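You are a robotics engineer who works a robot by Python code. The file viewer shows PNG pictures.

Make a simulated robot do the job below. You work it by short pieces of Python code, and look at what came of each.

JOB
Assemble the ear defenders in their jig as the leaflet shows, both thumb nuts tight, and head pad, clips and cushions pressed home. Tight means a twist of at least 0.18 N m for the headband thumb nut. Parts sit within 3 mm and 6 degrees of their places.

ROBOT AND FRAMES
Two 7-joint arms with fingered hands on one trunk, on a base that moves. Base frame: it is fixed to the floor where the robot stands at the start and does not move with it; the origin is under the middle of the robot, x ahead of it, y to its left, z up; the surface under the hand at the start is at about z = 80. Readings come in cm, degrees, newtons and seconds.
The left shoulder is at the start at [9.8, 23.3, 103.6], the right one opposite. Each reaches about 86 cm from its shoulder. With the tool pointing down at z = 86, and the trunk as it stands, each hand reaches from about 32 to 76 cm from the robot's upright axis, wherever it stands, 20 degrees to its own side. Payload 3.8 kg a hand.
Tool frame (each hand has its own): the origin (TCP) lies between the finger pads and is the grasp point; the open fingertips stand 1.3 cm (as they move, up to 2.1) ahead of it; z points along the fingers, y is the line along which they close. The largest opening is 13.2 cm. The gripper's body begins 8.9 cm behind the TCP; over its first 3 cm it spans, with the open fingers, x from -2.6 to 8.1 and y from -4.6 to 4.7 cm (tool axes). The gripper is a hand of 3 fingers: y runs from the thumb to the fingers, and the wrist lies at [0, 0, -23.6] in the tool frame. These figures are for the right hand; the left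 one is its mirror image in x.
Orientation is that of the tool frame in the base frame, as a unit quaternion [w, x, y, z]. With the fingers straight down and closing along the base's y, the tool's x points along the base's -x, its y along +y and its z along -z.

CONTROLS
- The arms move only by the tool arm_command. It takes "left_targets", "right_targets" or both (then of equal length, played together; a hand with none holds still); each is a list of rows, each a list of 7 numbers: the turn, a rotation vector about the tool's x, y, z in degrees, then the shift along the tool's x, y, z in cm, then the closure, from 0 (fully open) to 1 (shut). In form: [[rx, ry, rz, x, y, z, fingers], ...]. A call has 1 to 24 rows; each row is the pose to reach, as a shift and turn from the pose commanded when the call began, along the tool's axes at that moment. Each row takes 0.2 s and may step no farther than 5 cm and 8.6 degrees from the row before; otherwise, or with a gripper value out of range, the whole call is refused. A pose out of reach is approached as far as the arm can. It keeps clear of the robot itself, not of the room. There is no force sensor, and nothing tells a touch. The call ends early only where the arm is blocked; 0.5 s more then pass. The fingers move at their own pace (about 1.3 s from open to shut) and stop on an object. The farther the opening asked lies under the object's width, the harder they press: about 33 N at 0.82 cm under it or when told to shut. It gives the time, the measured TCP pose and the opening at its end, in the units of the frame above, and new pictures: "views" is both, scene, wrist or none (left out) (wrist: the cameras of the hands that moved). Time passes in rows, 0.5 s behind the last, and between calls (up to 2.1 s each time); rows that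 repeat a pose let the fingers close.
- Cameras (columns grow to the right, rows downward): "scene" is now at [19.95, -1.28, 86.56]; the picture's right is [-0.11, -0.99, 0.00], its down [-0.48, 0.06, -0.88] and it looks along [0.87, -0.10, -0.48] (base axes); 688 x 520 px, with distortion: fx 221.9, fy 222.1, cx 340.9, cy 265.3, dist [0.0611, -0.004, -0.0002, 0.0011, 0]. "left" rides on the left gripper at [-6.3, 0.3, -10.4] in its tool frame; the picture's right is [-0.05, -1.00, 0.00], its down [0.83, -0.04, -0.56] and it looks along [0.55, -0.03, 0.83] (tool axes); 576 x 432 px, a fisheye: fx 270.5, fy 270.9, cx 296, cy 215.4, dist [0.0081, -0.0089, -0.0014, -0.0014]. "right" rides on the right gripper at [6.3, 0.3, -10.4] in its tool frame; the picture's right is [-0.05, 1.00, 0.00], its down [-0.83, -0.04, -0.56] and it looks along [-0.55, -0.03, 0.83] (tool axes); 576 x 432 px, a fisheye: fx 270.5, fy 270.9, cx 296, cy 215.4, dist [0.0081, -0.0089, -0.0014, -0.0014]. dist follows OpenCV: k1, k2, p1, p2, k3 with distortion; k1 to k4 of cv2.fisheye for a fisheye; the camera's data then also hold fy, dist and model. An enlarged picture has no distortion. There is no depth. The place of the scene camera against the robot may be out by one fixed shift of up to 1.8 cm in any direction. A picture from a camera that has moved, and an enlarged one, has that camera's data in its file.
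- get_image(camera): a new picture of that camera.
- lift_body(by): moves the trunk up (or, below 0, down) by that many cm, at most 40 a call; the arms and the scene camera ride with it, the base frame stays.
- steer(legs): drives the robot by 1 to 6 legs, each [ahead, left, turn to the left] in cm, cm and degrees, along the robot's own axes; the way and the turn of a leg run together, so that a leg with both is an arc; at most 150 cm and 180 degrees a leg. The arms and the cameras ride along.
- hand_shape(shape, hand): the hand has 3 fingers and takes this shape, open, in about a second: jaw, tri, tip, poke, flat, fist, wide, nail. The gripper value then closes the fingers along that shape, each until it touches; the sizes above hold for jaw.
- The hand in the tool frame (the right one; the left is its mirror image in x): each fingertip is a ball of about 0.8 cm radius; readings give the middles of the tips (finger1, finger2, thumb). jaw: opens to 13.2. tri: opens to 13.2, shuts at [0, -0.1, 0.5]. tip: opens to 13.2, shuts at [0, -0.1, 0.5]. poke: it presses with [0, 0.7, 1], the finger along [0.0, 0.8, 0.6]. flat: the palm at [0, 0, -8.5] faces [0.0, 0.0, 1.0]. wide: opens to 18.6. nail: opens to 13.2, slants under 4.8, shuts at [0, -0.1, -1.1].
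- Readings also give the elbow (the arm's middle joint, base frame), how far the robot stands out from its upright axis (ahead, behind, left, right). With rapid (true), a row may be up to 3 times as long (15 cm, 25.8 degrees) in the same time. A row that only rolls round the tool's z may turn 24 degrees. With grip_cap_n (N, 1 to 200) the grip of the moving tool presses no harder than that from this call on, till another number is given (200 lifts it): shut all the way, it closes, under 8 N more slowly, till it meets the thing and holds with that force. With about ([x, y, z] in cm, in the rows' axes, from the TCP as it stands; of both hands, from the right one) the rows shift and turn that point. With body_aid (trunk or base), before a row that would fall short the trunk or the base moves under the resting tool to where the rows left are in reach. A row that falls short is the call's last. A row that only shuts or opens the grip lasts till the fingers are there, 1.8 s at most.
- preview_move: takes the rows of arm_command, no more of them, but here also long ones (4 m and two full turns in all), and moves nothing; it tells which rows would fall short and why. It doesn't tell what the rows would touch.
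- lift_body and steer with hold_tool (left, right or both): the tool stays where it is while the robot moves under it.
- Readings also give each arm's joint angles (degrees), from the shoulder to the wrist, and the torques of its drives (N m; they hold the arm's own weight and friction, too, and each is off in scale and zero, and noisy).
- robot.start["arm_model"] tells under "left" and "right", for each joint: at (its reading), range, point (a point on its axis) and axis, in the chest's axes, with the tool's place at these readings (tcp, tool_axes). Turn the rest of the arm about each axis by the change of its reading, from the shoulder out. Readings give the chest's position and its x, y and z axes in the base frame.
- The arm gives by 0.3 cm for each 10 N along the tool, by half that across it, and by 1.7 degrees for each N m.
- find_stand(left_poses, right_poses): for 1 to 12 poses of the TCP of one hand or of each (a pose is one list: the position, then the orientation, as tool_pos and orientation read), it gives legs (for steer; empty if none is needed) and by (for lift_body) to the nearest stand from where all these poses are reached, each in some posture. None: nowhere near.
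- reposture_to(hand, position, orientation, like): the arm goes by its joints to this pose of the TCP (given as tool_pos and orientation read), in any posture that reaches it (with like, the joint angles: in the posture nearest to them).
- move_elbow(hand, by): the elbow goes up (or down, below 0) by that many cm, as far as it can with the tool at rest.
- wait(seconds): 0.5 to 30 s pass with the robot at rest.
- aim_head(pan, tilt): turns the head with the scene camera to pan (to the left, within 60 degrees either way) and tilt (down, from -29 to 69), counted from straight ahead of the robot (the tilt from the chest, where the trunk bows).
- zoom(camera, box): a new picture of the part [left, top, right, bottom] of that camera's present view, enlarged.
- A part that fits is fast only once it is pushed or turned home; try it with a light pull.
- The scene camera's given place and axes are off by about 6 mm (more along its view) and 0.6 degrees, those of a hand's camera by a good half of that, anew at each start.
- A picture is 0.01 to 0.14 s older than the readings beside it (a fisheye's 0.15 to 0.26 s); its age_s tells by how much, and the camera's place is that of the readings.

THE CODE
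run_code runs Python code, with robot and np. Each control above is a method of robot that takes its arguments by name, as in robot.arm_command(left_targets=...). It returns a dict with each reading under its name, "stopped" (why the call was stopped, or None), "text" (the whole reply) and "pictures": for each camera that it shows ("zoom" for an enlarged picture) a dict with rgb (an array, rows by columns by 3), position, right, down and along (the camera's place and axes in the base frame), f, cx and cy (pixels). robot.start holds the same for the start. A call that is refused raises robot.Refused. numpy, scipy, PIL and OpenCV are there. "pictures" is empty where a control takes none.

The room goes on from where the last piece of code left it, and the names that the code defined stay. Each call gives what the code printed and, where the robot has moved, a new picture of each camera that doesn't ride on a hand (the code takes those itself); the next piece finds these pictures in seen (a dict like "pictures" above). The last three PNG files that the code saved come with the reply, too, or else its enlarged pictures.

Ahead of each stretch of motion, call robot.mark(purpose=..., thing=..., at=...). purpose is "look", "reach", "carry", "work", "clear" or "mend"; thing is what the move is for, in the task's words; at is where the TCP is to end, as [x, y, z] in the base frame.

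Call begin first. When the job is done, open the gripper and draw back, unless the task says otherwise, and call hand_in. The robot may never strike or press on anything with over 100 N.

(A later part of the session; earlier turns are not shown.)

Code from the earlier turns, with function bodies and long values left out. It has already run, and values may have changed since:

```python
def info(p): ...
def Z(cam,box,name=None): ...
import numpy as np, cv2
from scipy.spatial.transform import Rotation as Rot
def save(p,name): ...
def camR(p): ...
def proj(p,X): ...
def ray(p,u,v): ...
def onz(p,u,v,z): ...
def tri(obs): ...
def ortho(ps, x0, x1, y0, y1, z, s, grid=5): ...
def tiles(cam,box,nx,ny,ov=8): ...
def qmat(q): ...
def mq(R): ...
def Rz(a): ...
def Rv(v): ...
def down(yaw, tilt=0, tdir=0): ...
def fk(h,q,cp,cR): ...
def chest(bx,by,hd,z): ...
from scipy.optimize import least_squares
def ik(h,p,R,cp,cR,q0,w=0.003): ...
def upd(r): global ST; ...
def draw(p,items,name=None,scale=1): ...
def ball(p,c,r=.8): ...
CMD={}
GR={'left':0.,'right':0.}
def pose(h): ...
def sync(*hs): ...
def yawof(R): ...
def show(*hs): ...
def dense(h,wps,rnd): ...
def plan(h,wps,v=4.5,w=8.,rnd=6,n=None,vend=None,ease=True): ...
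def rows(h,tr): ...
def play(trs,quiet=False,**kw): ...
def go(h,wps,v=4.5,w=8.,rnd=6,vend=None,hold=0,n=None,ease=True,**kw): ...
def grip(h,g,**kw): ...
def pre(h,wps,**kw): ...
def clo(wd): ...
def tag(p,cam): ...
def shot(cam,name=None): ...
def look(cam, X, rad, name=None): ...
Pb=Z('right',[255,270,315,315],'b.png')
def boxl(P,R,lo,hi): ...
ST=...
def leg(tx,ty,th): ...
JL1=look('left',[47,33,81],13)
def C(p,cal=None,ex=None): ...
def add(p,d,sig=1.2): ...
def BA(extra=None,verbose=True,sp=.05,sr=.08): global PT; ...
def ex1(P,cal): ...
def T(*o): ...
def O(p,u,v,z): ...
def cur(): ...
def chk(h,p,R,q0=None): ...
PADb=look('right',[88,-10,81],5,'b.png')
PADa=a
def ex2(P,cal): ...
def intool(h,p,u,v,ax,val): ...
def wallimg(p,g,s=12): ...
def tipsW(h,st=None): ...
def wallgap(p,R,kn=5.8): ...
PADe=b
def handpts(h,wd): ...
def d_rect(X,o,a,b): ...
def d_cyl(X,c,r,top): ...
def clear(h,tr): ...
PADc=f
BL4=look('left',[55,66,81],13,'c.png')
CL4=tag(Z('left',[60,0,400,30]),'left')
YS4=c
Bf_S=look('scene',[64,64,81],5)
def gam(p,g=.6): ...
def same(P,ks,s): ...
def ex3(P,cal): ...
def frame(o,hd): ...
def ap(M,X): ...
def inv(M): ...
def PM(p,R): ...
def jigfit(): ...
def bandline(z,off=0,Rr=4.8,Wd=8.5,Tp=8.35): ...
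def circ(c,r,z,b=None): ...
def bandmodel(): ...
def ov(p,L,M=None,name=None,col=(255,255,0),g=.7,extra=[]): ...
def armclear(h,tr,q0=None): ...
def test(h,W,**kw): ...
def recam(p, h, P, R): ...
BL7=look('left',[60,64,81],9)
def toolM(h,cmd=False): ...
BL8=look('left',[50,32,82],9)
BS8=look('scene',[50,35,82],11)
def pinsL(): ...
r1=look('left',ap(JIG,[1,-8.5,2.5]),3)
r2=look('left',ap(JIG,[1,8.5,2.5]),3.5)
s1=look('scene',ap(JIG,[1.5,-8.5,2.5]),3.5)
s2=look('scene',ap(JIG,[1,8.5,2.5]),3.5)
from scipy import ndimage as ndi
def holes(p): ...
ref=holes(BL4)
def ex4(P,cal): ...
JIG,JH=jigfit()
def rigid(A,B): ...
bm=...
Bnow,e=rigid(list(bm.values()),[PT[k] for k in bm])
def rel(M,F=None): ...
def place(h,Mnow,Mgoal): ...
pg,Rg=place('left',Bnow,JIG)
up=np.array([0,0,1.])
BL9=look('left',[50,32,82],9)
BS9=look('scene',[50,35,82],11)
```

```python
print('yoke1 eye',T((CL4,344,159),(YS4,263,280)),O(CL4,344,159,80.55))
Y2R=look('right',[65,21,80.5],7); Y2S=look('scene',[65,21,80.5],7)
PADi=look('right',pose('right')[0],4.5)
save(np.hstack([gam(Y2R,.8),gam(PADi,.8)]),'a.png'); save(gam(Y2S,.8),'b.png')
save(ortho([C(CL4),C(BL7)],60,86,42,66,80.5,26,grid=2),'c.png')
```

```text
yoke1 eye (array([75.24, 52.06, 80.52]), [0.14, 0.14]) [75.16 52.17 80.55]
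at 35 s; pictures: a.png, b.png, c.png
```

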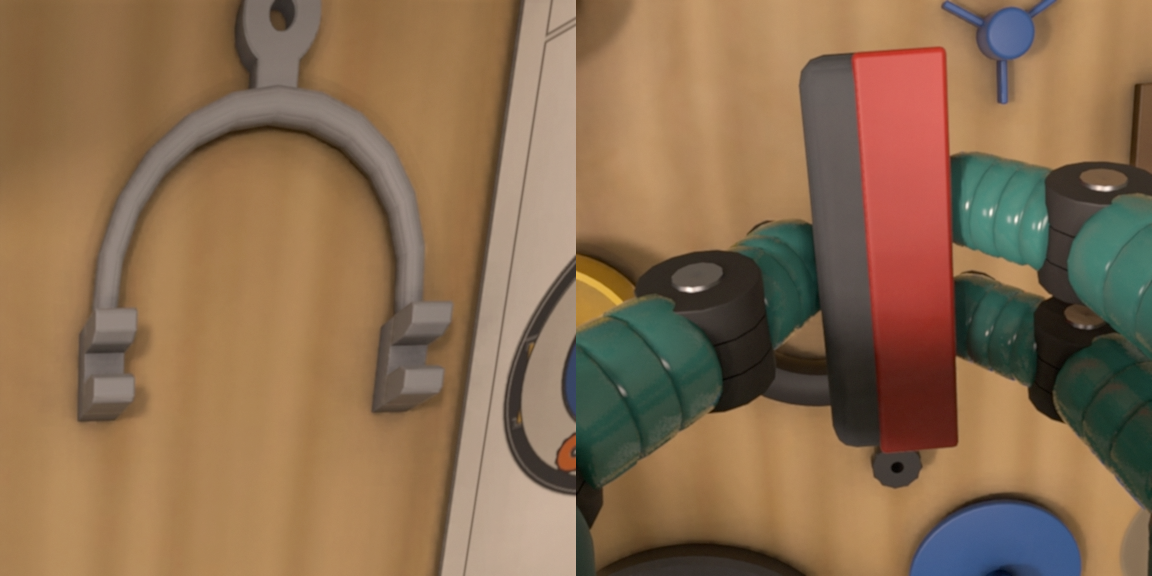

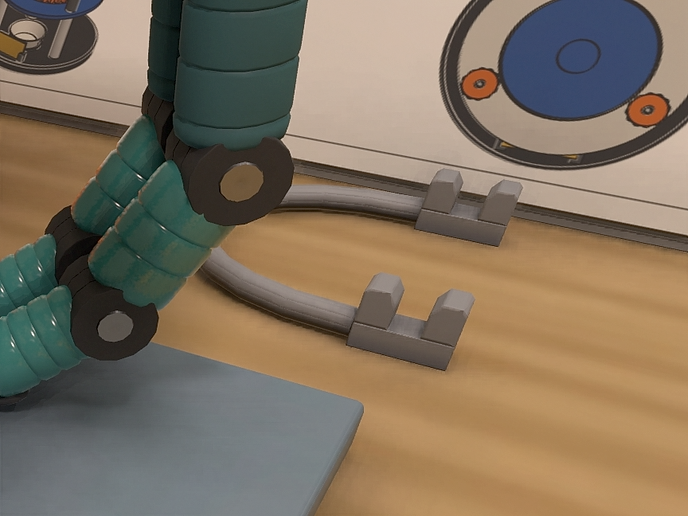

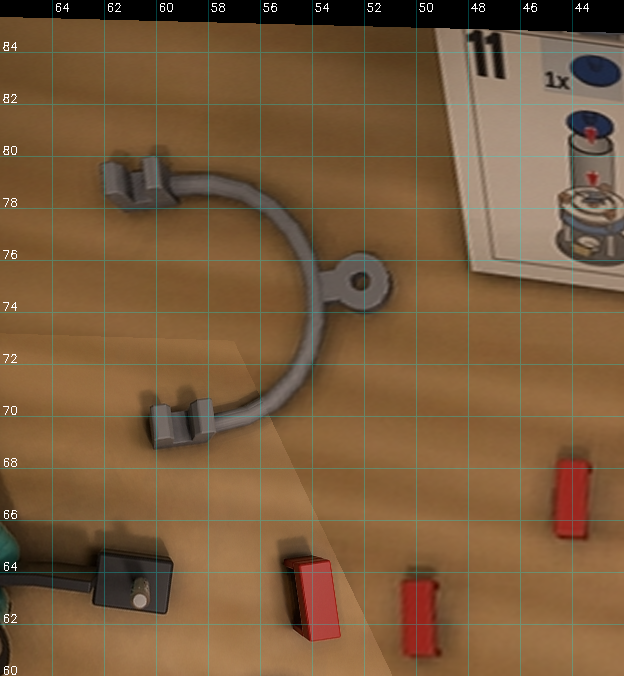

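```python
def crop(p,l,t,r,b,s=4,g=.55):
    q=dict(p); im=gam(p,g)[t:b,l:r]; q['rgb']=cv2.resize(im,None,fx=s,fy=s,interpolation=cv2.INTER_CUBIC); q['f']=p['f']*s; q['cx']=(p['cx']-l+.5)*s-.5; q['cy']=(p['cy']-t+.5)*s-.5
    if 'fy' in p: q['fy']=p['fy']*s
    return q
q=crop(PADb,185,75,355,175,5); save(q,'a.png'); PADq=q
q2=crop(Pb,330,190,420,320,5); save(q2,'b.png')
```

```text
at 35 s; pictures: a.png, b.png
```

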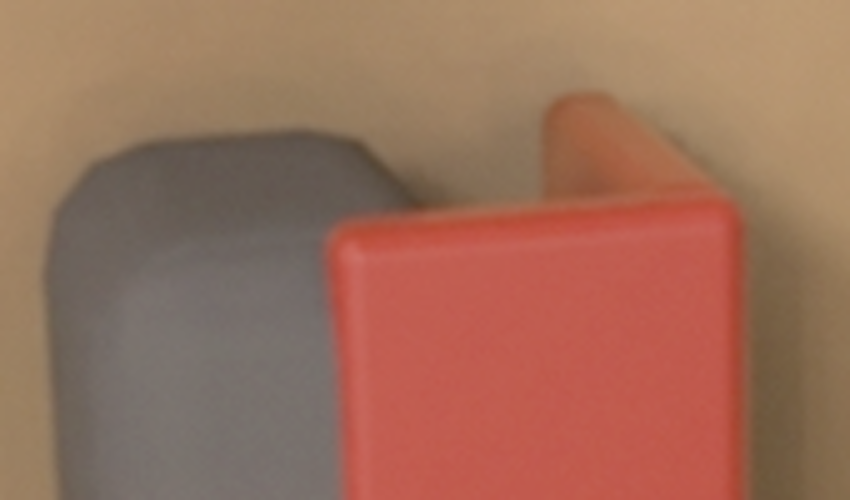

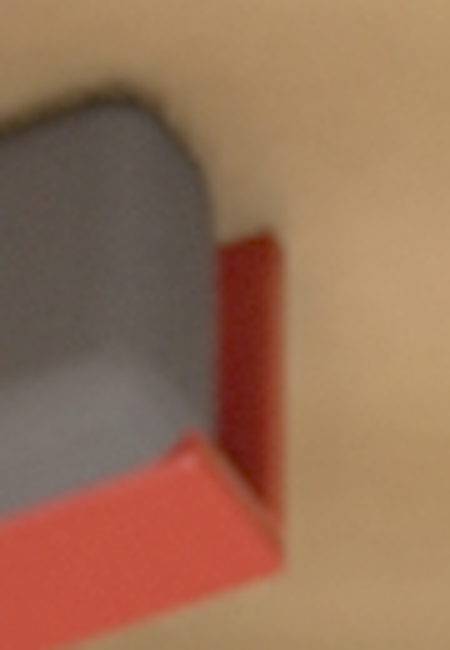

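```python
def fitpose(M0,obs,sp=(1,1,1),sr=(10,10,10),sig=2.,verbose=True):
    # obs: (picture, model point, pixel); prior about M0 in the model's axes
    cs=[(C(p),np.array(X,float),np.array(uv,float)) for p,X,uv in obs]; s0=np.r_[sp,sr]
    def mk(x): return M0@PM(x[:3],Rv(x[3:]))
    def f(x):
        M=mk(x); return np.r_[np.concatenate([(proj(c,ap(M,X))-uv)/sig for c,X,uv in cs]),x/s0]
    s=least_squares(f,np.zeros(6)); sd=np.sqrt(np.diag(np.linalg.inv(s.jac.T@s.jac)))
    if verbose: print('fit',s.x.round(2),'+-',sd.round(2),'res',(np.linalg.norm(s.fun[:-6].reshape(-1,2),axis=1)*sig).round(1))
    return mk(s.x)
pm=[[-.635,3.17,0],[.635,3.17,0],[.635,-3.17,0],[-.635,-3.17,0]]
PAD0=fitpose(frame([86.49,-1.02,82.7],20.5),[(PADc,m,uv) for m,uv in zip(pm,[(256,57),(346,52),(361,445),(286,450)])],sp=(1,1,.1),sr=(.2,.2,5))
def stM(p,h): return PM(np.array(p['st'][h+'_tool_pos']),qmat(p['st'][h+'_orientation']))
PADn=fitpose(stM(PADi,'right')@inv(stM(PADc,'right'))@PAD0,[(PADi,m,uv) for m,uv in zip(pm,[(276,53),(369,47),(382,445),(305,452)])],sp=(.3,.2,.1),sr=(2,3,3))
PinT=inv(stM(PADi,'right'))@PADn
PADgoal=JIG@PM([8.27,0,2.7],np.eye(3))
Tg=PADgoal@inv(PinT); pg,Rg=Tg[:3,3],Tg[:3,:3]; print(pg,yawof(Rg),Rg[:,2])
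p0,Rr=CMD['left']
WL=[(p0,Rr,clo(1.9)),(p0+[0,0,3.2],Rr),(p0+[3,4,8],down(-135)),([60,44,92],down(-50)),([68,53,93],down(30))]
trL=[(p0,Rr,clo(1.9))]; GR['left']=clo(1.9); trL+=test('left',WL[1:],w=8.4,rnd=2); GR['left']=1.
trR=test('right',[(pg+[-1,-4,9],Rg),(pg+up*3.3,Rg)],rnd=4); print(len(trL),len(trR))
```

```text
fit [-0.06 -0.09 -0.2   0.04 -0.01 -0.1 ] +- [0.02 0.02 0.05 0.2  0.2  0.28] res [0.6 1.6 1.  2.4]
fit [ 0.29  0.02  0.08 -0.26 -0.38  0.1 ] +- [0.02 0.02 0.07 1.37 2.45 0.3 ] res [1.4 1.5 1.5 1.4]
[53.30412803 33.25548629 82.94657881] -98.72198852396001 [ 0.10695397  0.23146663 -0.96694573]
24 rows; clear {}
arm {'lwall': (5.5, 15, 2)} ikerr 0.00 q end [105.  80. -78.  77. -80.  89. -35.] q6/7 range [  85. -157.] [ 89. -35.] elb [ 40.  63. 117.]
10 rows; clear {}
arm {} ikerr 0.00 q end [107.  13. -69.  82.  77. -80.  95.] q6/7 range [-93.  91.] [-80.  99.] elb [ 46.  -2. 107.]
25 10
at 35 s; pictures: none, as the robot has not moved
```

```python
robot.mark(purpose='clear',thing='headband',at=trL[7][0].round(1).tolist())
play({'left':trL[:8]},quiet=True)
robot.mark(purpose='carry',thing='head pad',at=pg.round(1).tolist())
hr=(*CMD['right'],GR['right'])
play({'left':trL[8:],'right':[hr]*6+trR})
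PS1=look('scene',ap(JIG,[8.3,0,3]),5.5); PR1=look('right',ap(JIG,[8.3,0,3]),6)
def padmodel(): return boxl(np.zeros(3),np.eye(3),[-.635,-3.17,-.25],[.635,3.17,0])+boxl(np.zeros(3),np.eye(3),[-1.5,-3.1,-2.7],[-.15,3.1,-.1])
Pn=toolM('right',True)@PinT
E=[(l,(255,0,0)) for l in pinsL()]+[(ap(JIG,l),(0,255,255)) for l in bandmodel()[:2]]
ov(PS1,padmodel(),Pn,'a.png',extra=E); ov(PR1,padmodel(),Pn,'b.png',extra=E)
```

```text
left [68.16 52.9  92.96] yaw 30.0 z [ 0.003 -0.003 -1.   ] w 2.02 | off [ 0.16 -0.1  -0.04] [-0.19 -0.17  0.02]
   q [102.6, 79.5, -76.3, 76.1, -80.3, 88.8, -35.1] tq [11.66, 5.65, 7.79, -0.99, -0.08, -0.11, -0.14] elb [39.73, 62.83, 116.4]
right [53.47 33.24 86.22] yaw -98.7 z [ 0.109  0.232 -0.967] w 1.83 | off [ 0.17 -0.02 -0.03] [ 0.04 -0.13  0.04]
   q [106.0, 12.8, -69.1, 81.5, 75.6, -80.2, 94.0] tq [20.91, 1.44, 8.63, 1.8, -0.08, 0.22, 0.13] elb [45.23, -1.55, 107.31]
   t 41.7 base [7.7, 17.17, -4.7] chest [11.01, 16.71, 111.01] out [64.5, 28.0, 55.1, 31.0] stopped None
at 42 s; pictures: scene, a.png, b.png
```

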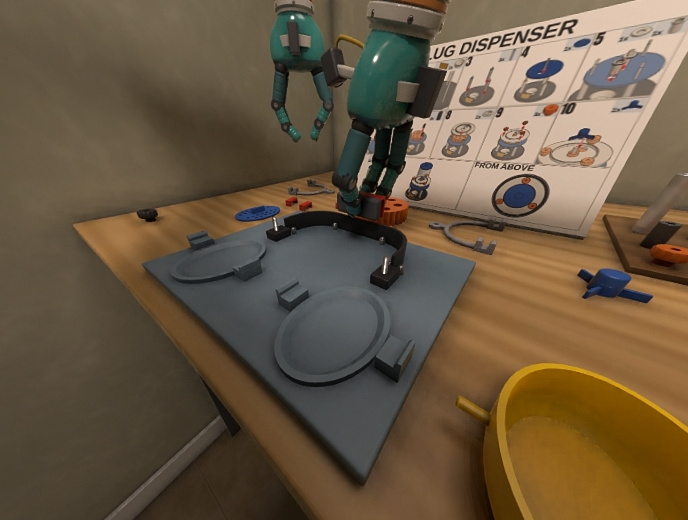

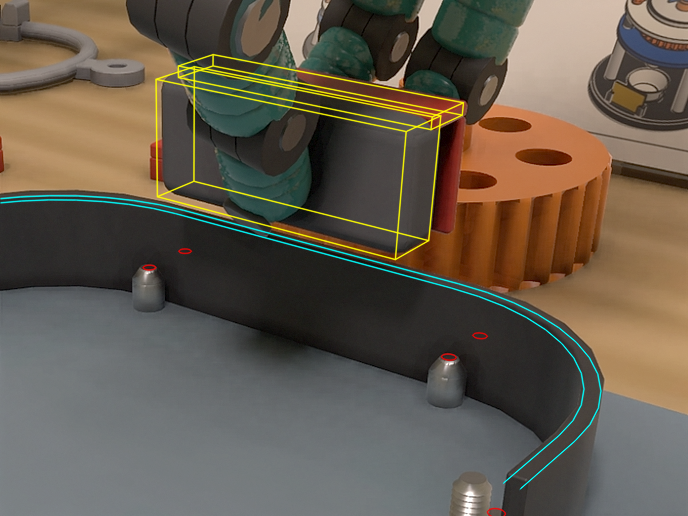

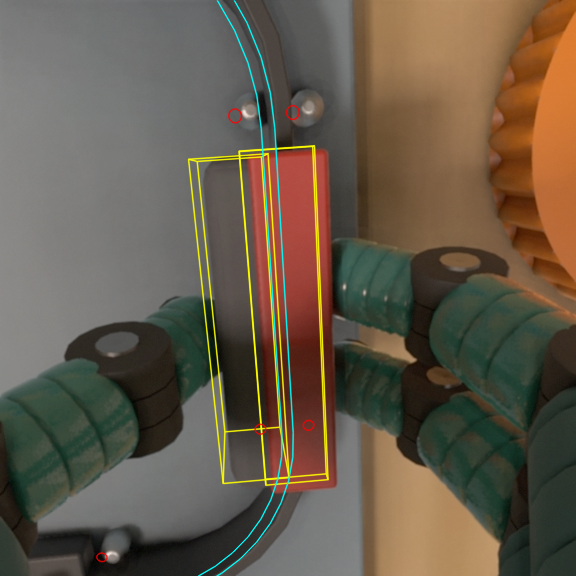

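```python
EX={}
_C0=C
def C(p,cal=None,ex=None):
    if ex is None and cal is None and not p.get('fixed'): ex=EX.get((p['cam'],p['st']['t']))
    return _C0(p,cal,ex)
def localize(obs,sp=.15,sr=.2,sig=1.5):
    # obs: (picture, world point or name, pixel), all from one camera and moment
    p=obs[0][0]; key=(p['cam'],p['st']['t']); s0=np.r_[[sp]*3,[sr]*3]
    def f(x): return np.r_[np.concatenate([(proj(_C0(p,None,x),PT[X] if isinstance(X,str) else np.array(X,float))-np.array(uv))/sig for p,X,uv in obs]),x/s0]
    s=least_squares(f,np.zeros(6)); EX[key]=s.x; print('loc',key,s.x.round(2),'res',(np.linalg.norm(s.fun[:-6].reshape(-1,2),axis=1)*sig).round(1))
PS2=look('scene',ap(JIG,[8.3,-3.2,3.6]),2.8); PR2=look('right',ap(JIG,[8.3,3.8,3.5]),2.2); PR3=look('right',ap(JIG,[7.5,-4,4]),3)
save(gam(PS2,.6),'a.png'); save(np.hstack([gam(PR2,.6),gam(PR3,.6)]),'b.png')
```

```text
at 42 s; pictures: a.png, b.png
```

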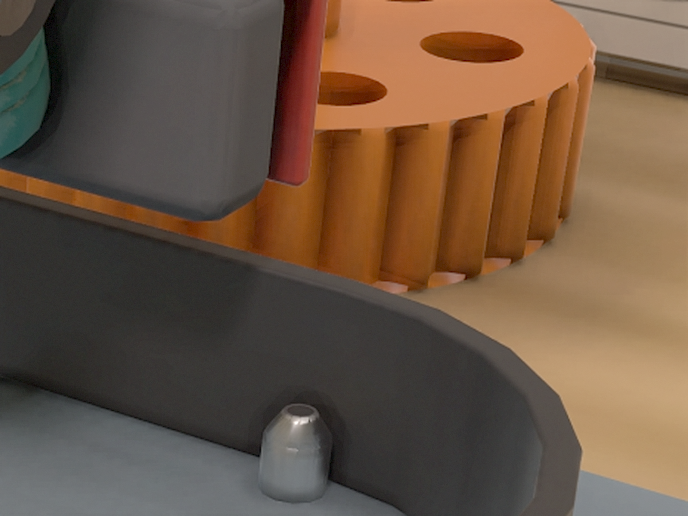

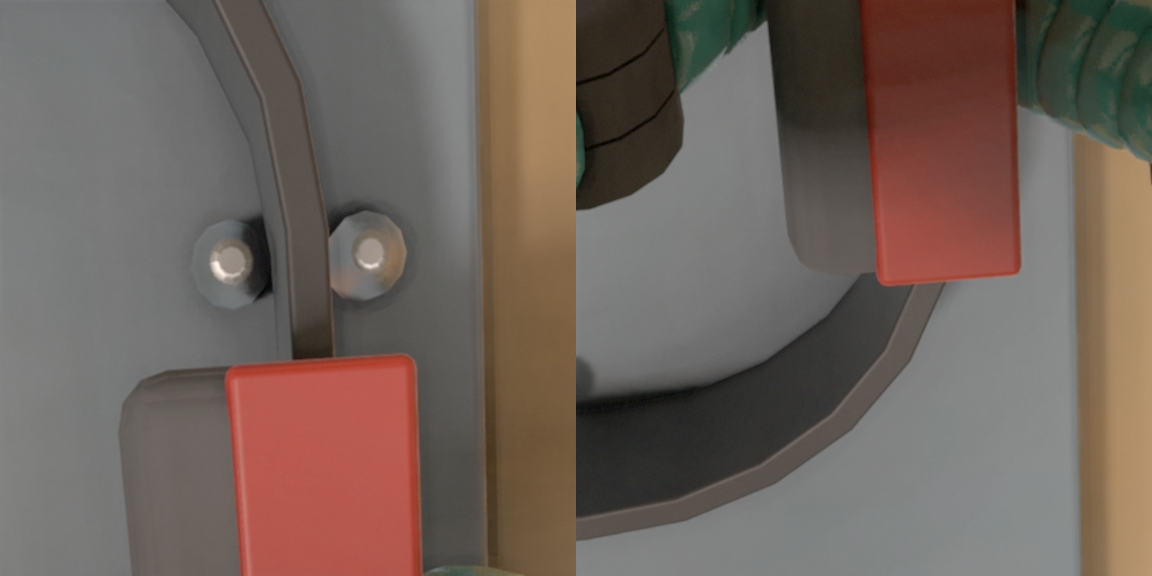

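```python
localize([(PR2,'tLn',(231,261)),(PR2,'tLf',(370,252)),(PR1,'pRi',(113,557))],sig=2)
localize([(PS1,'tLn',(149,267)),(PS2,'tRn',(298,410))])
def J(X): return ap(inv(JIG),X).round(2)
print('band top',[J(O(PR2,*uv,83.45)) for uv in[(292,350),(332,350),(287,250),(327,250)]],[J(O(PR3,*uv,83.45)) for uv in[(337,288),(368,284)]])
obs=[(PR2,pm[0],(225,366)),(PR2,pm[1],(416,353)),(PR3,pm[2],(446,274)),(PR3,pm[3],(302,287)),(PS1,pm[2],(466,101)),(PS2,[.635,-3.17,-2.7],(308,184))]
Pn=fitpose(Pn,obs,sp=(.5,.5,.5),sr=(3,3,3),sig=3); print(rel(Pn))
E=[(l,(255,0,0)) for l in pinsL()]+[(ap(JIG,l),(0,255,255)) for l in bandmodel()[:2]]
pmod=padmodel()+boxl(np.zeros(3),np.eye(3),[.36,-3.17,-2.7],[.635,3.17,0])
save(np.hstack([ov(PS1,pmod,Pn,extra=E),ov(PS2,pmod,Pn,extra=E)]),'a.png'); save(np.hstack([ov(PR2,pmod,Pn,extra=E),ov(PR3,pmod,Pn,extra=E)]),'b.png')
```

```text
loc ('right', 41.7) [-0.34 -0.03 -0.15  0.01  0.15 -0.03] res [0.3 0.7 1. ]
loc ('scene', 41.7) [-0.01 -0.01  0.01 -0.01 -0.    0.01] res [0.2 0.1]
band top [array([8.12, 3.19, 2.4 ]), array([8.5 , 3.17, 2.4 ]), array([8.14, 4.04, 2.4 ]), array([8.49, 4.02, 2.4 ])] [array([ 7.88, -5.5 ,  2.4 ]), array([ 8.26, -5.48,  2.4 ])]
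fit [-0.21 -0.16  0.07 -0.34 -0.4  -0.31] +- [0.01 0.01 0.05 1.04 1.39 0.23] res [4.5 4.6 2.5 3.3 1.2 3.2]
(array([ 8.06, -0.16,  6.07]), array([-0.34, -0.4 , -0.31]))
at 42 s; pictures: a.png, b.png
```

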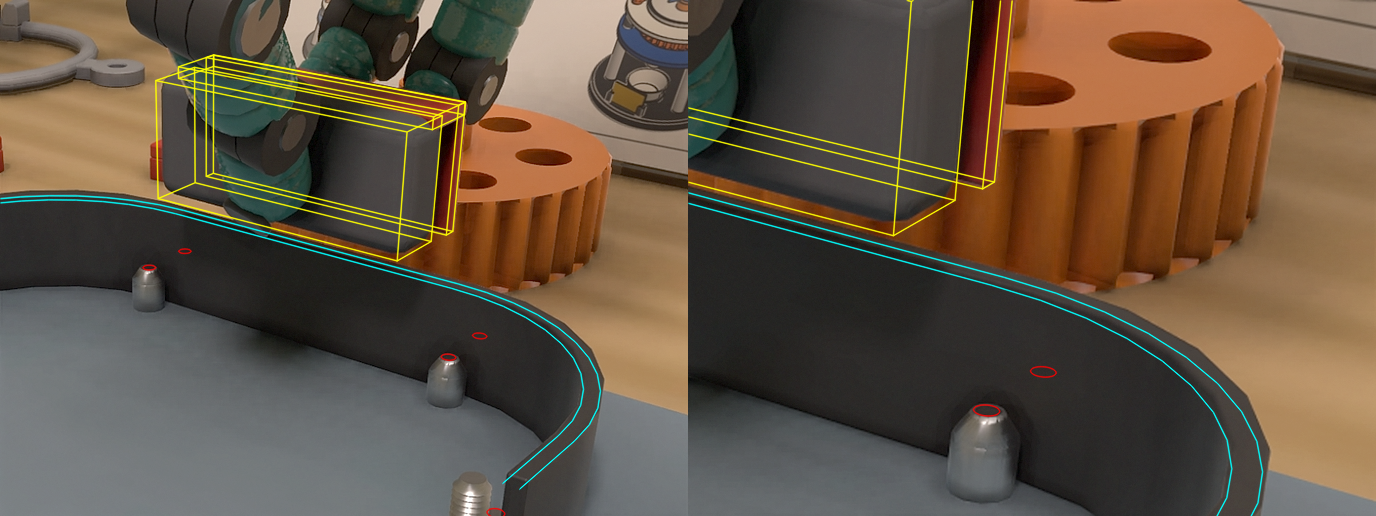

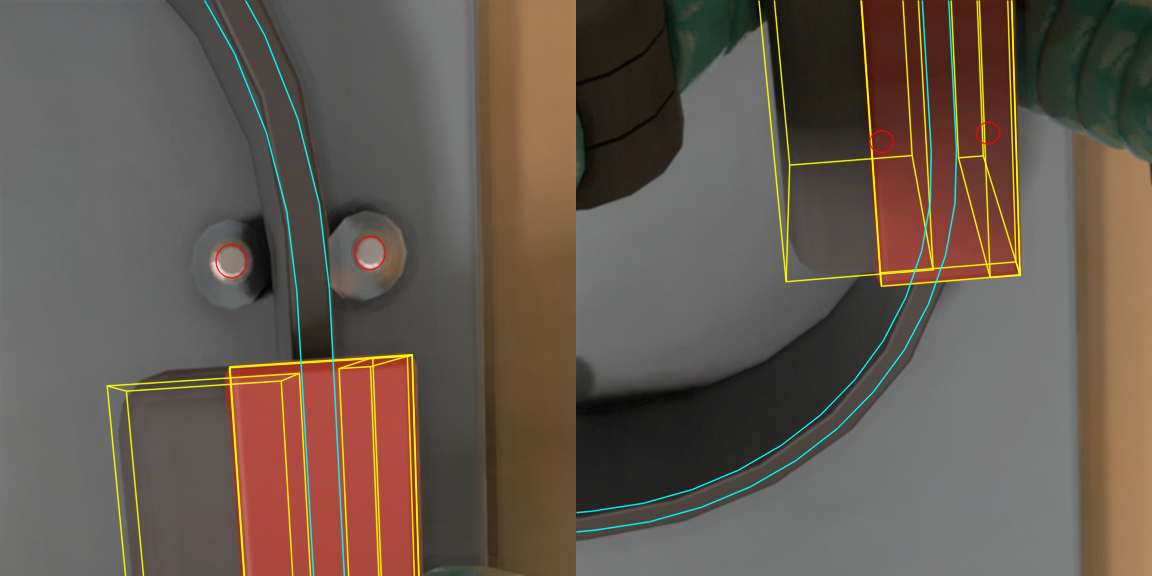

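```python
PADgoal=JIG@PM([8.2,0,2.7],np.eye(3))
pg,Rg=place('right',Pn,PADgoal); PinT=inv(toolM('right',True))@Pn
robot.mark(purpose='work',thing='head pad',at=pg.round(1).tolist())
go('right',[(pg+up*2.8,Rg),(pg+up*1.2,Rg)],v=.4,rnd=.1,ease=False)
PS3=look('scene',ap(JIG,[8.3,0,2]),5.5); PR4=look('right',ap(JIG,[8.3,0,3]),5)
Pn=toolM('right',True)@PinT
ov(PS3,pmod,Pn,'a.png',extra=E); save(gam(PR4),'b.png')
```

```text
right [53.49 33.31 84.06] yaw -98.3 z [ 0.104  0.24  -0.965] w 1.83 | off [ 0.03 -0.09 -0.02] [ 0.05 -0.31  0.18]
   q [103.8, 12.1, -70.2, 80.4, 74.1, -78.2, 92.8] tq [19.62, 0.26, 8.17, 1.5, -0.05, 0.31, 0.11] elb [44.94, -1.86, 106.03]
   t 43.3 base [7.69, 17.17, -4.7] chest [11.01, 16.72, 111.01] out [64.5, 28.0, 55.2, 31.1] stopped None
at 43 s; pictures: scene, a.png, b.png
```

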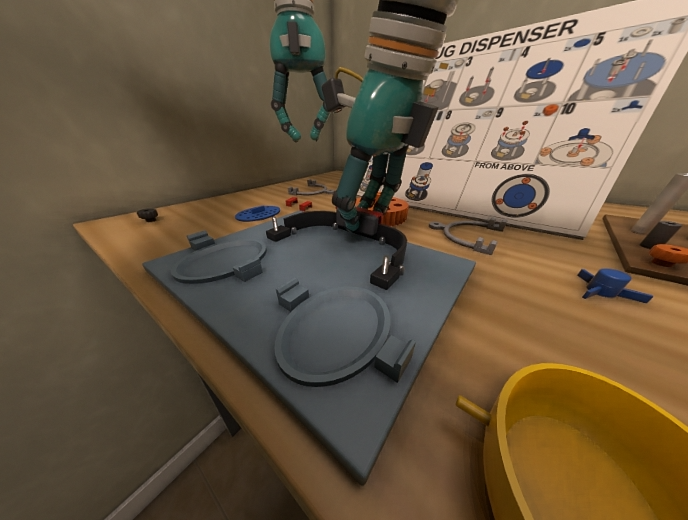

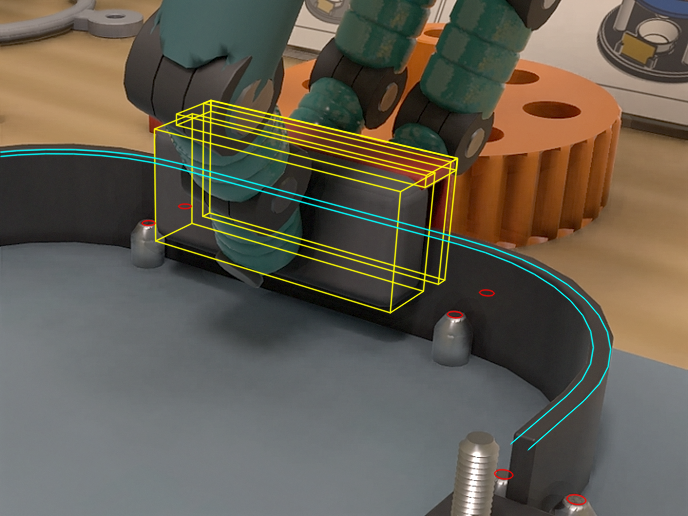

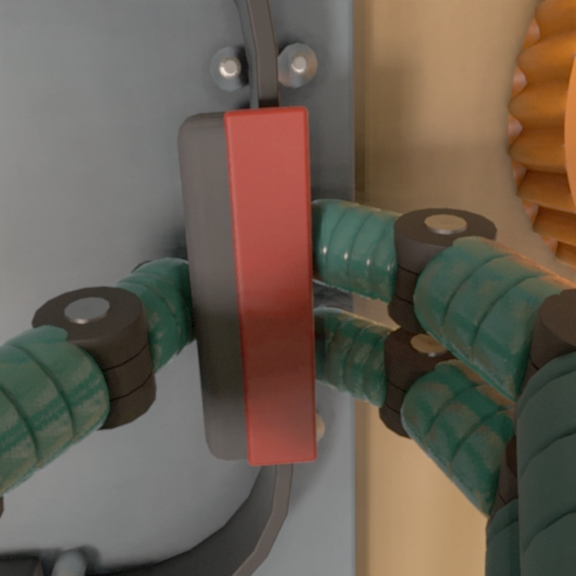

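```python
def jac(h):
    q=np.array(ST[h+'_joint angles'],float); P,R,_=fk(h,q,*cur()); Jm=[]
    for i in range(7):
        d=q.copy(); d[i]+=.01; P2,R2,_=fk(h,d,*cur()); Jm.append(np.r_[(P2-P)/100,Rot.from_matrix(R2@R.T).as_rotvec()]/np.radians(.01))
    return np.array(Jm)
def force(h,t0):
    dt=np.array(ST[h+'_joint torques'])-np.array(t0); Jm=jac(h); w=1/np.array([1,1,.6,.6,.12,.12,.05])
    F=np.linalg.lstsq(Jm[:,:3]*w[:,None],dt*w,rcond=None)[0]; print('   push on the world ~',F.round(0),'N; dtq',dt.round(2)); return F
t0=ST['right_joint torques']
go('right',[(pg-up*.55,Rg)],v=.35,ease=False); force('right',t0)
PS4=look('scene',ap(JIG,[8.3,0,2]),5.5); PR5=look('right',ap(JIG,[8.3,0,3]),5)
ov(PS4,pmod,PADgoal,'a.png',extra=E); save(gam(PR5),'b.png')
```

```text
right [53.53 33.34 82.94] yaw -98.3 z [ 0.101  0.244 -0.964] w 1.9 | off [ 0.07 -0.06  0.61] [ 0.32 -0.09  0.14]
   q [104.2, 12.4, -71.4, 80.2, 74.4, -76.9, 92.8] tq [14.92, -0.67, 3.59, 0.7, 0.18, -0.09, 0.13] elb [45.16, -1.99, 105.41]
   t 44.7 base [7.69, 17.17, -4.8] chest [11.17, 16.79, 110.62] out [64.5, 28.0, 55.2, 31.1] stopped None
   push on the world ~ [  0.   2. -13.] N; dtq [-4.7  -0.93 -4.58 -0.8   0.23 -0.4   0.02]
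at 45 s; pictures: scene, a.png, b.png
```

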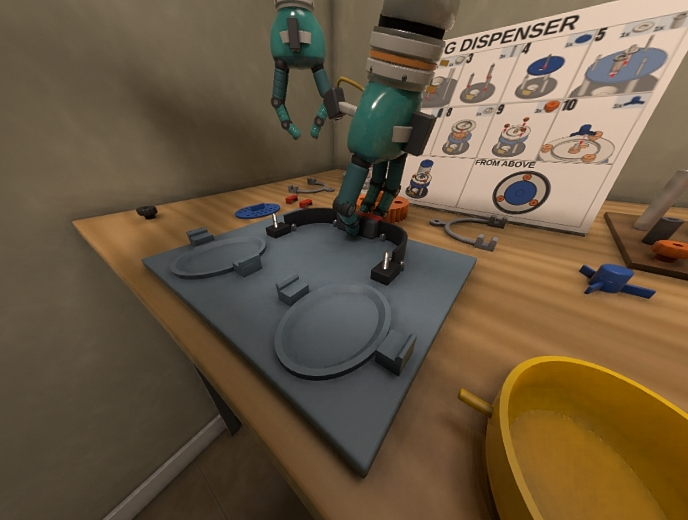

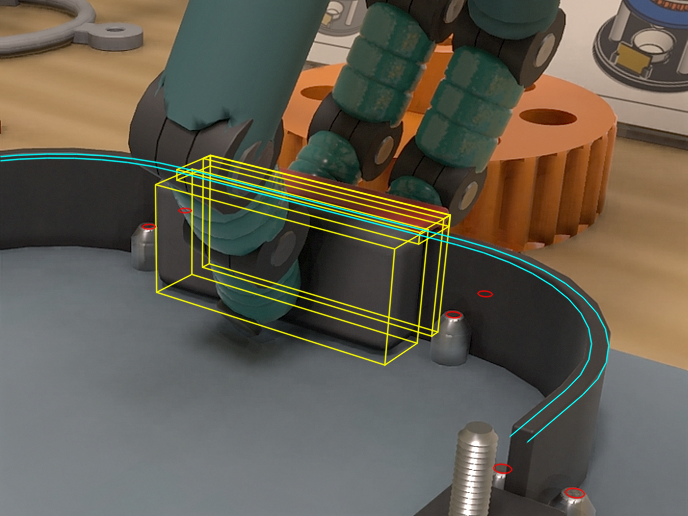

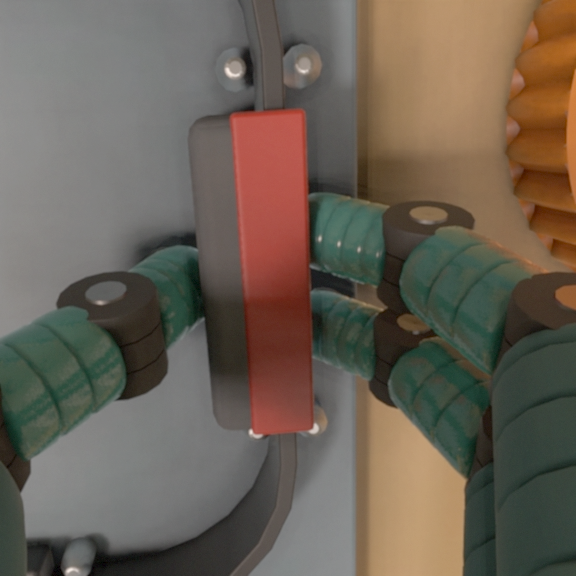

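```python
a=look('scene',ap(JIG,[8.3,-3.2,1.4]),2.6)
go('right',[(pg-up*1.05,Rg)],v=.25,ease=False); force('right',t0)
b=look('scene',ap(JIG,[8.3,-3.2,1.4]),2.6)
save(np.hstack([gam(a,.55),gam(b,.55)]),'a.png'); PS5=b
for p,nm in((a,'a'),(b,'b')): print(nm,proj(C(p),PT['tRn']).round(0),proj(C(p),ap(PADgoal,pm[2])).round(0),proj(C(p),ap(PADgoal,np.array(pm[2])+[0,0,.1])).round(0))
```

```text
right [53.47 33.32 82.78] yaw -98.3 z [ 0.102  0.245 -0.964] w 1.91 | off [ 0.01 -0.08  0.95] [ 0.39 -0.17  0.13]
   q [103.9, 12.3, -71.5, 80.2, 74.1, -76.6, 92.7] tq [9.08, -1.33, 0.02, -0.51, 0.06, -0.17, 0.11] elb [45.32, -1.81, 105.39]
   t 45.2 base [7.69, 17.17, -4.8] chest [10.99, 16.69, 110.73] out [64.4, 28.0, 55.1, 31.1] stopped None
   push on the world ~ [  2.   5. -26.] N; dtq [-10.54  -1.59  -8.15  -2.01   0.11  -0.48   0.  ]
a [312. 225.] [305.  24.] [306.  15.]
b [316. 232.] [310.  31.] [311.  22.]
at 45 s; pictures: scene, a.png
```

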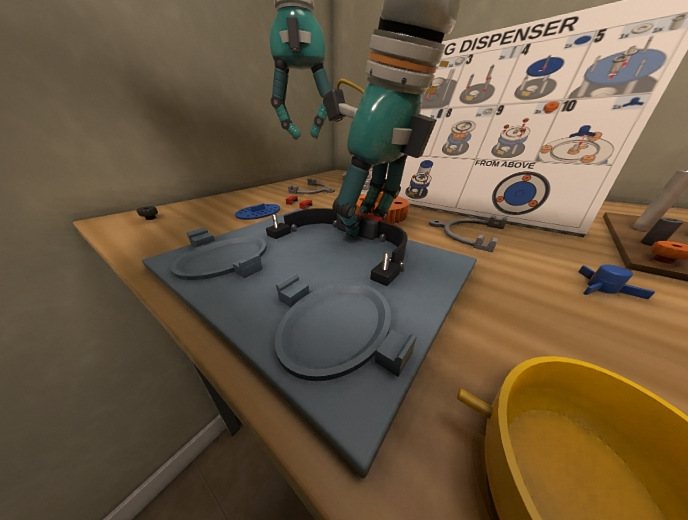

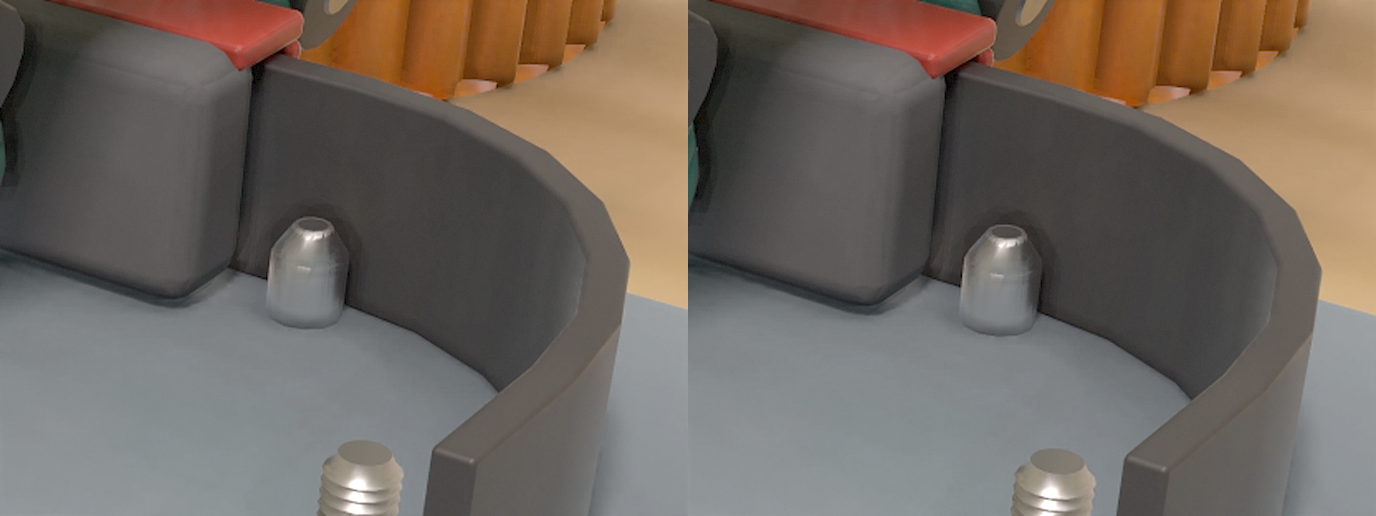

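```python
go('right',[(pg+up*.4,Rg)],v=.5,ease=False); force('right',t0)
b=look('scene',ap(JIG,[8.3,-3.2,1.4]),2.6); save(np.hstack([gam(PS5,.55),gam(b,.55)]),'a.png')
```

```text
right [53.51 33.25 83.09] yaw -98.3 z [ 0.096  0.238 -0.967] w 1.88 | off [ 0.05 -0.15 -0.19] [-0.08  0.18  0.24]
   q [104.3, 12.3, -71.1, 80.4, 74.5, -77.5, 93.0] tq [21.49, 1.08, 8.65, 1.71, 0.11, 0.26, 0.13] elb [45.53, -1.69, 105.46]
   t 46.3 base [7.69, 17.17, -4.7] chest [11.22, 16.78, 110.71] out [64.5, 28.0, 55.2, 31.1] stopped None
   push on the world ~ [-1. -1.  3.] N; dtq [ 1.87  0.82  0.48  0.21  0.16 -0.05  0.02]
at 46 s; pictures: scene, a.png
```

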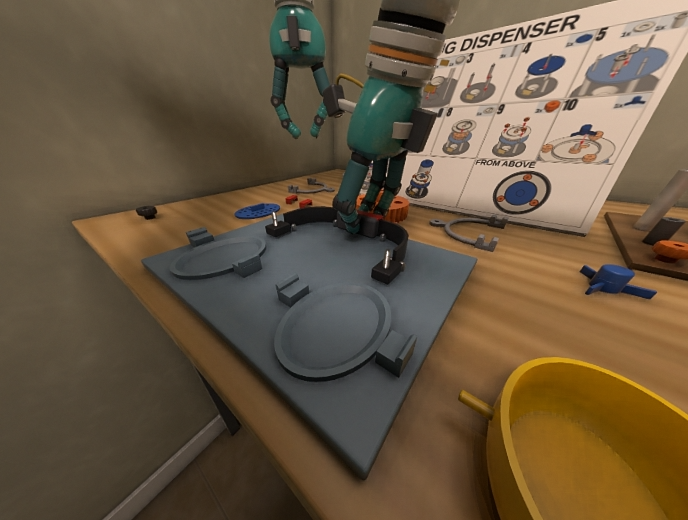

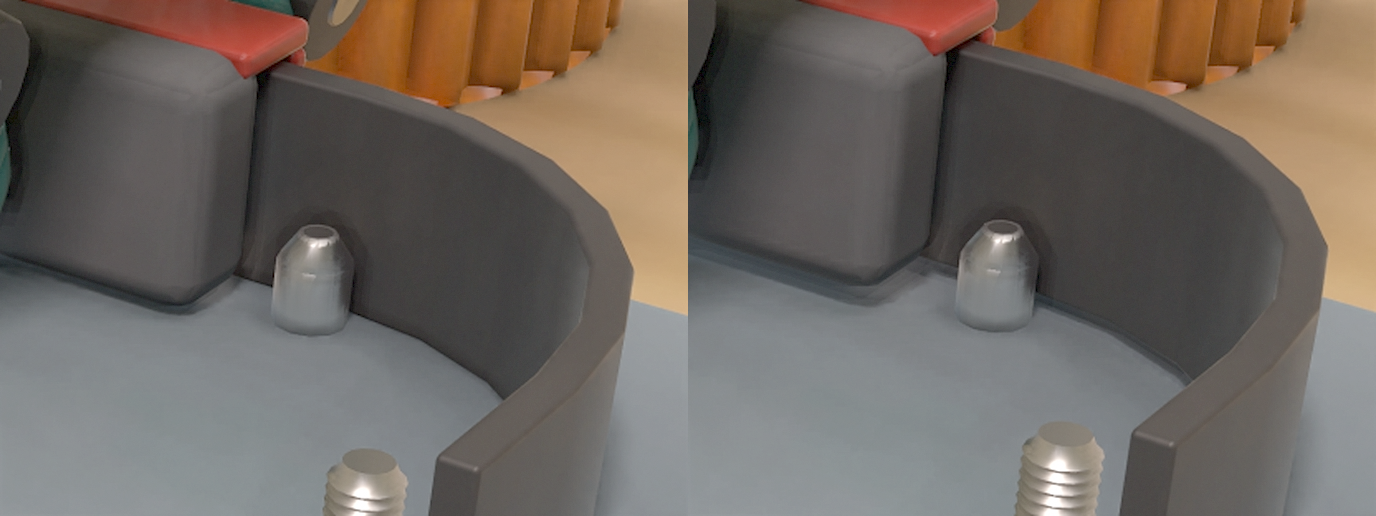

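```python
print('yoke2 eye',O(Y2R,282,12,80.55),'saddles',O(Y2R,108,362,80.6),O(Y2R,404,356,80.6))
chk('right',[65.3,24.6,81.5],down(83),[104,12,-71,40,74,-77,-80]); chk('left',[75.2,52.1,81.5],down(100),[100,80,-76,40,-80,80,30])
go('right',[(pg+up*.05,Rg)],v=.5,ease=False,quiet=True)
robot.mark(purpose='clear',thing='head pad',at=[60,22,92])
trR=[(*CMD['right'],clo(3.6))]; GR['right']=clo(3.6)
trR+=test('right',[(pg+[0,-.4,3.6],Rg),([55,29,90],down(-60)),([60,22,92],down(70))],w=8.4,rnd=2)
play({'right':trR})
JS5=look('scene',ap(JIG,[2,0,1]),11,'a.png')
```

```text
yoke2 eye [65.64 24.77 80.55] saddles [60.14 17.81 80.6 ] [69.21 16.56 80.6 ]
ik [ 109.    4.  -70.   37.   81.  -87. -122.] err 0.00 elb [ 44.   3. 107.] sh-wr 60.6
ik [ 97.  61. -80.  48. -82.  80.  23.] err 0.00 elb [ 46.  56. 110.] sh-wr 59.1
22 rows; clear {'wheel': (4.7, 0, [2.1, 4.9, -1.3])}
arm {} ikerr 0.00 q end [115.  20. -69.  69.  89. -95. -92.] q6/7 range [-95. -92.] [-79.  94.] elb [ 46.  -4. 113.]
right [60.09 21.75 91.81] yaw 70.0 z [-0.004  0.002 -1.   ] w 3.54 | off [ 0.09 -0.25 -0.19] [0.12 0.23 0.05]
   q [113.9, 20.4, -68.5, 68.6, 89.0, -95.5, -92.3] tq [22.09, 2.7, 7.64, 0.65, 0.07, 0.03, 0.16] elb [45.93, -4.51, 112.85]
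   t 52.8 base [7.69, 17.17, -4.7] chest [11.19, 16.74, 110.68] out [64.5, 28.0, 55.2, 30.5] stopped None
at 53 s; pictures: scene, a.png
```

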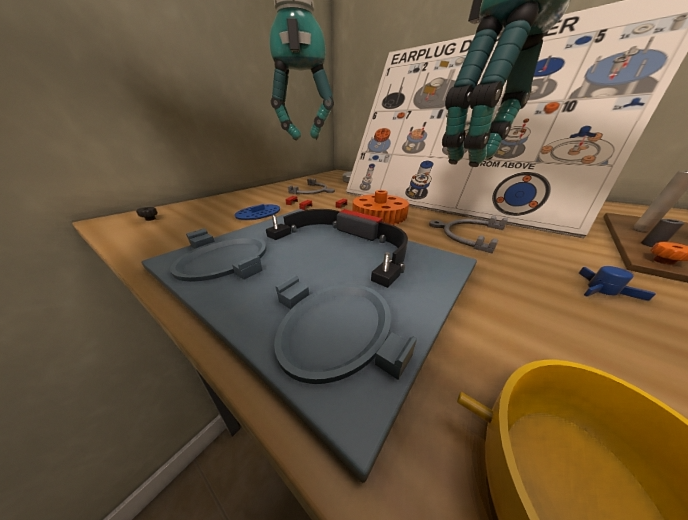

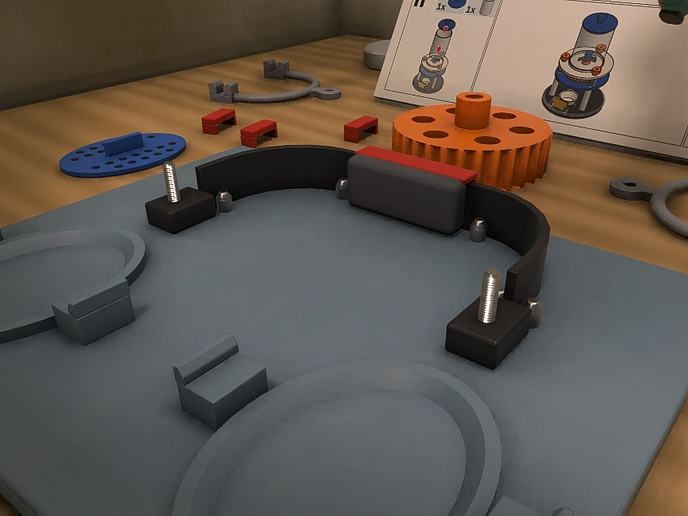

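```python
robot.mark(purpose='reach',thing='yoke',at=[75.2,52.1,80.5])
upd(robot.hand_shape(shape='nail',hand='left')); GR['left']=0.; print(ST['left_fingertips'],ST['left_gripper_width'])
tr=test('left',[([74.8,52.6,87.5],down(100.5),clo(3.3))],w=8.4)
play({'left':tr}); print(ST['left_fingertips'])
YL1=look('left',[74.6,56,80.5],7,'a.png'); BH1=look('left',[90,48,80],12,'b.png'); c=look('scene',pose('left')[0]+[0,0,2],8,'c.png')
```

```text
[[-1.22, 7.19, 0.63], [1.2, 7.28, 0.56], [-0.07, -7.33, 0.5]] 13.2
9 rows; clear {'Lleaf': (3.9, 6, [1.1, -5.8, -1.3])}
arm {} ikerr 0.00 q end [103.  64. -82.  51. -80.  85.  24.] q6/7 range [ 85. -28.] [88. 24.] elb [ 45.  57. 113.]
left [75.01 52.41 87.43] yaw 100.2 z [ 0.001 -0.008 -1.   ] w 3.37 | off [ 0.21 -0.19 -0.07] [-0.48 -0.04 -0.27]
   q [102.1, 63.8, -79.8, 49.9, -81.1, 85.3, 23.4] tq [14.67, 6.45, 6.15, -0.98, -0.16, -0.1, -0.21] elb [45.48, 56.63, 112.86]
   t 56.0 base [7.7, 17.17, -4.7] chest [11.2, 16.73, 110.68] out [71.5, 28.0, 49.4, 30.5] stopped None
[[-1.16, 2.59, -1.13], [1.18, 2.6, -0.99], [-0.03, -2.82, -1.22]]
at 56 s; pictures: scene, a.png, b.png, c.png
```

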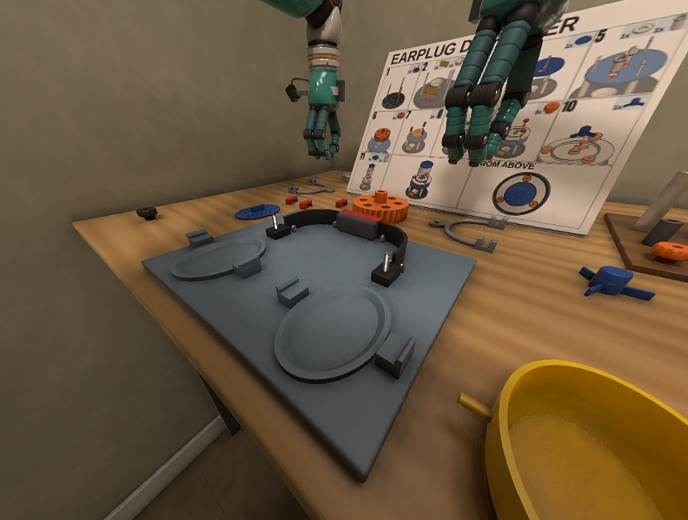

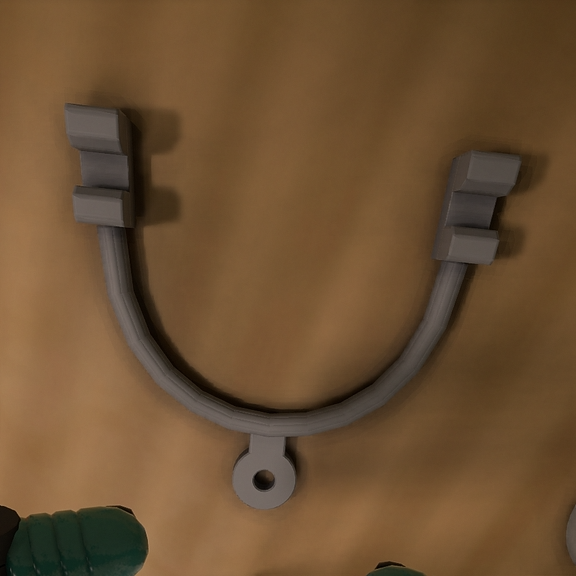

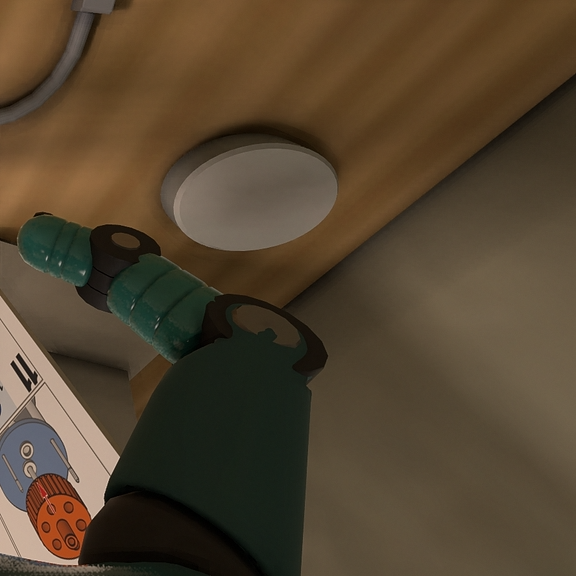

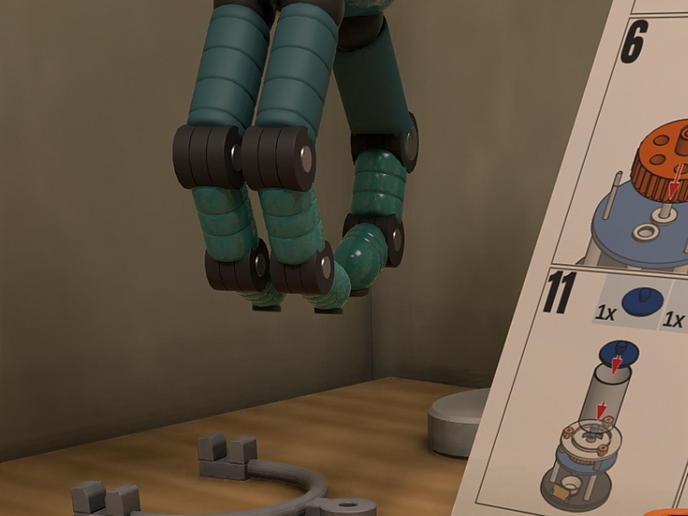

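```python
BH2=look('left',[96,35,80],12)
a=ortho([C(BH1),C(BH2)],70,104,0,72,80.3,12); save(gam(a,.7),'a.png')
b=np.vstack([ortho([C(p)],62,96,-75,0,80.3,11) for p in(PADa,PADe)]); save(gam(b,.7),'b.png')
c=tag(Z('right',[0,0,576,432]),'right'); save(shot('right'),'c.png')
```

```text
at 56 s; pictures: a.png, b.png, c.png
```

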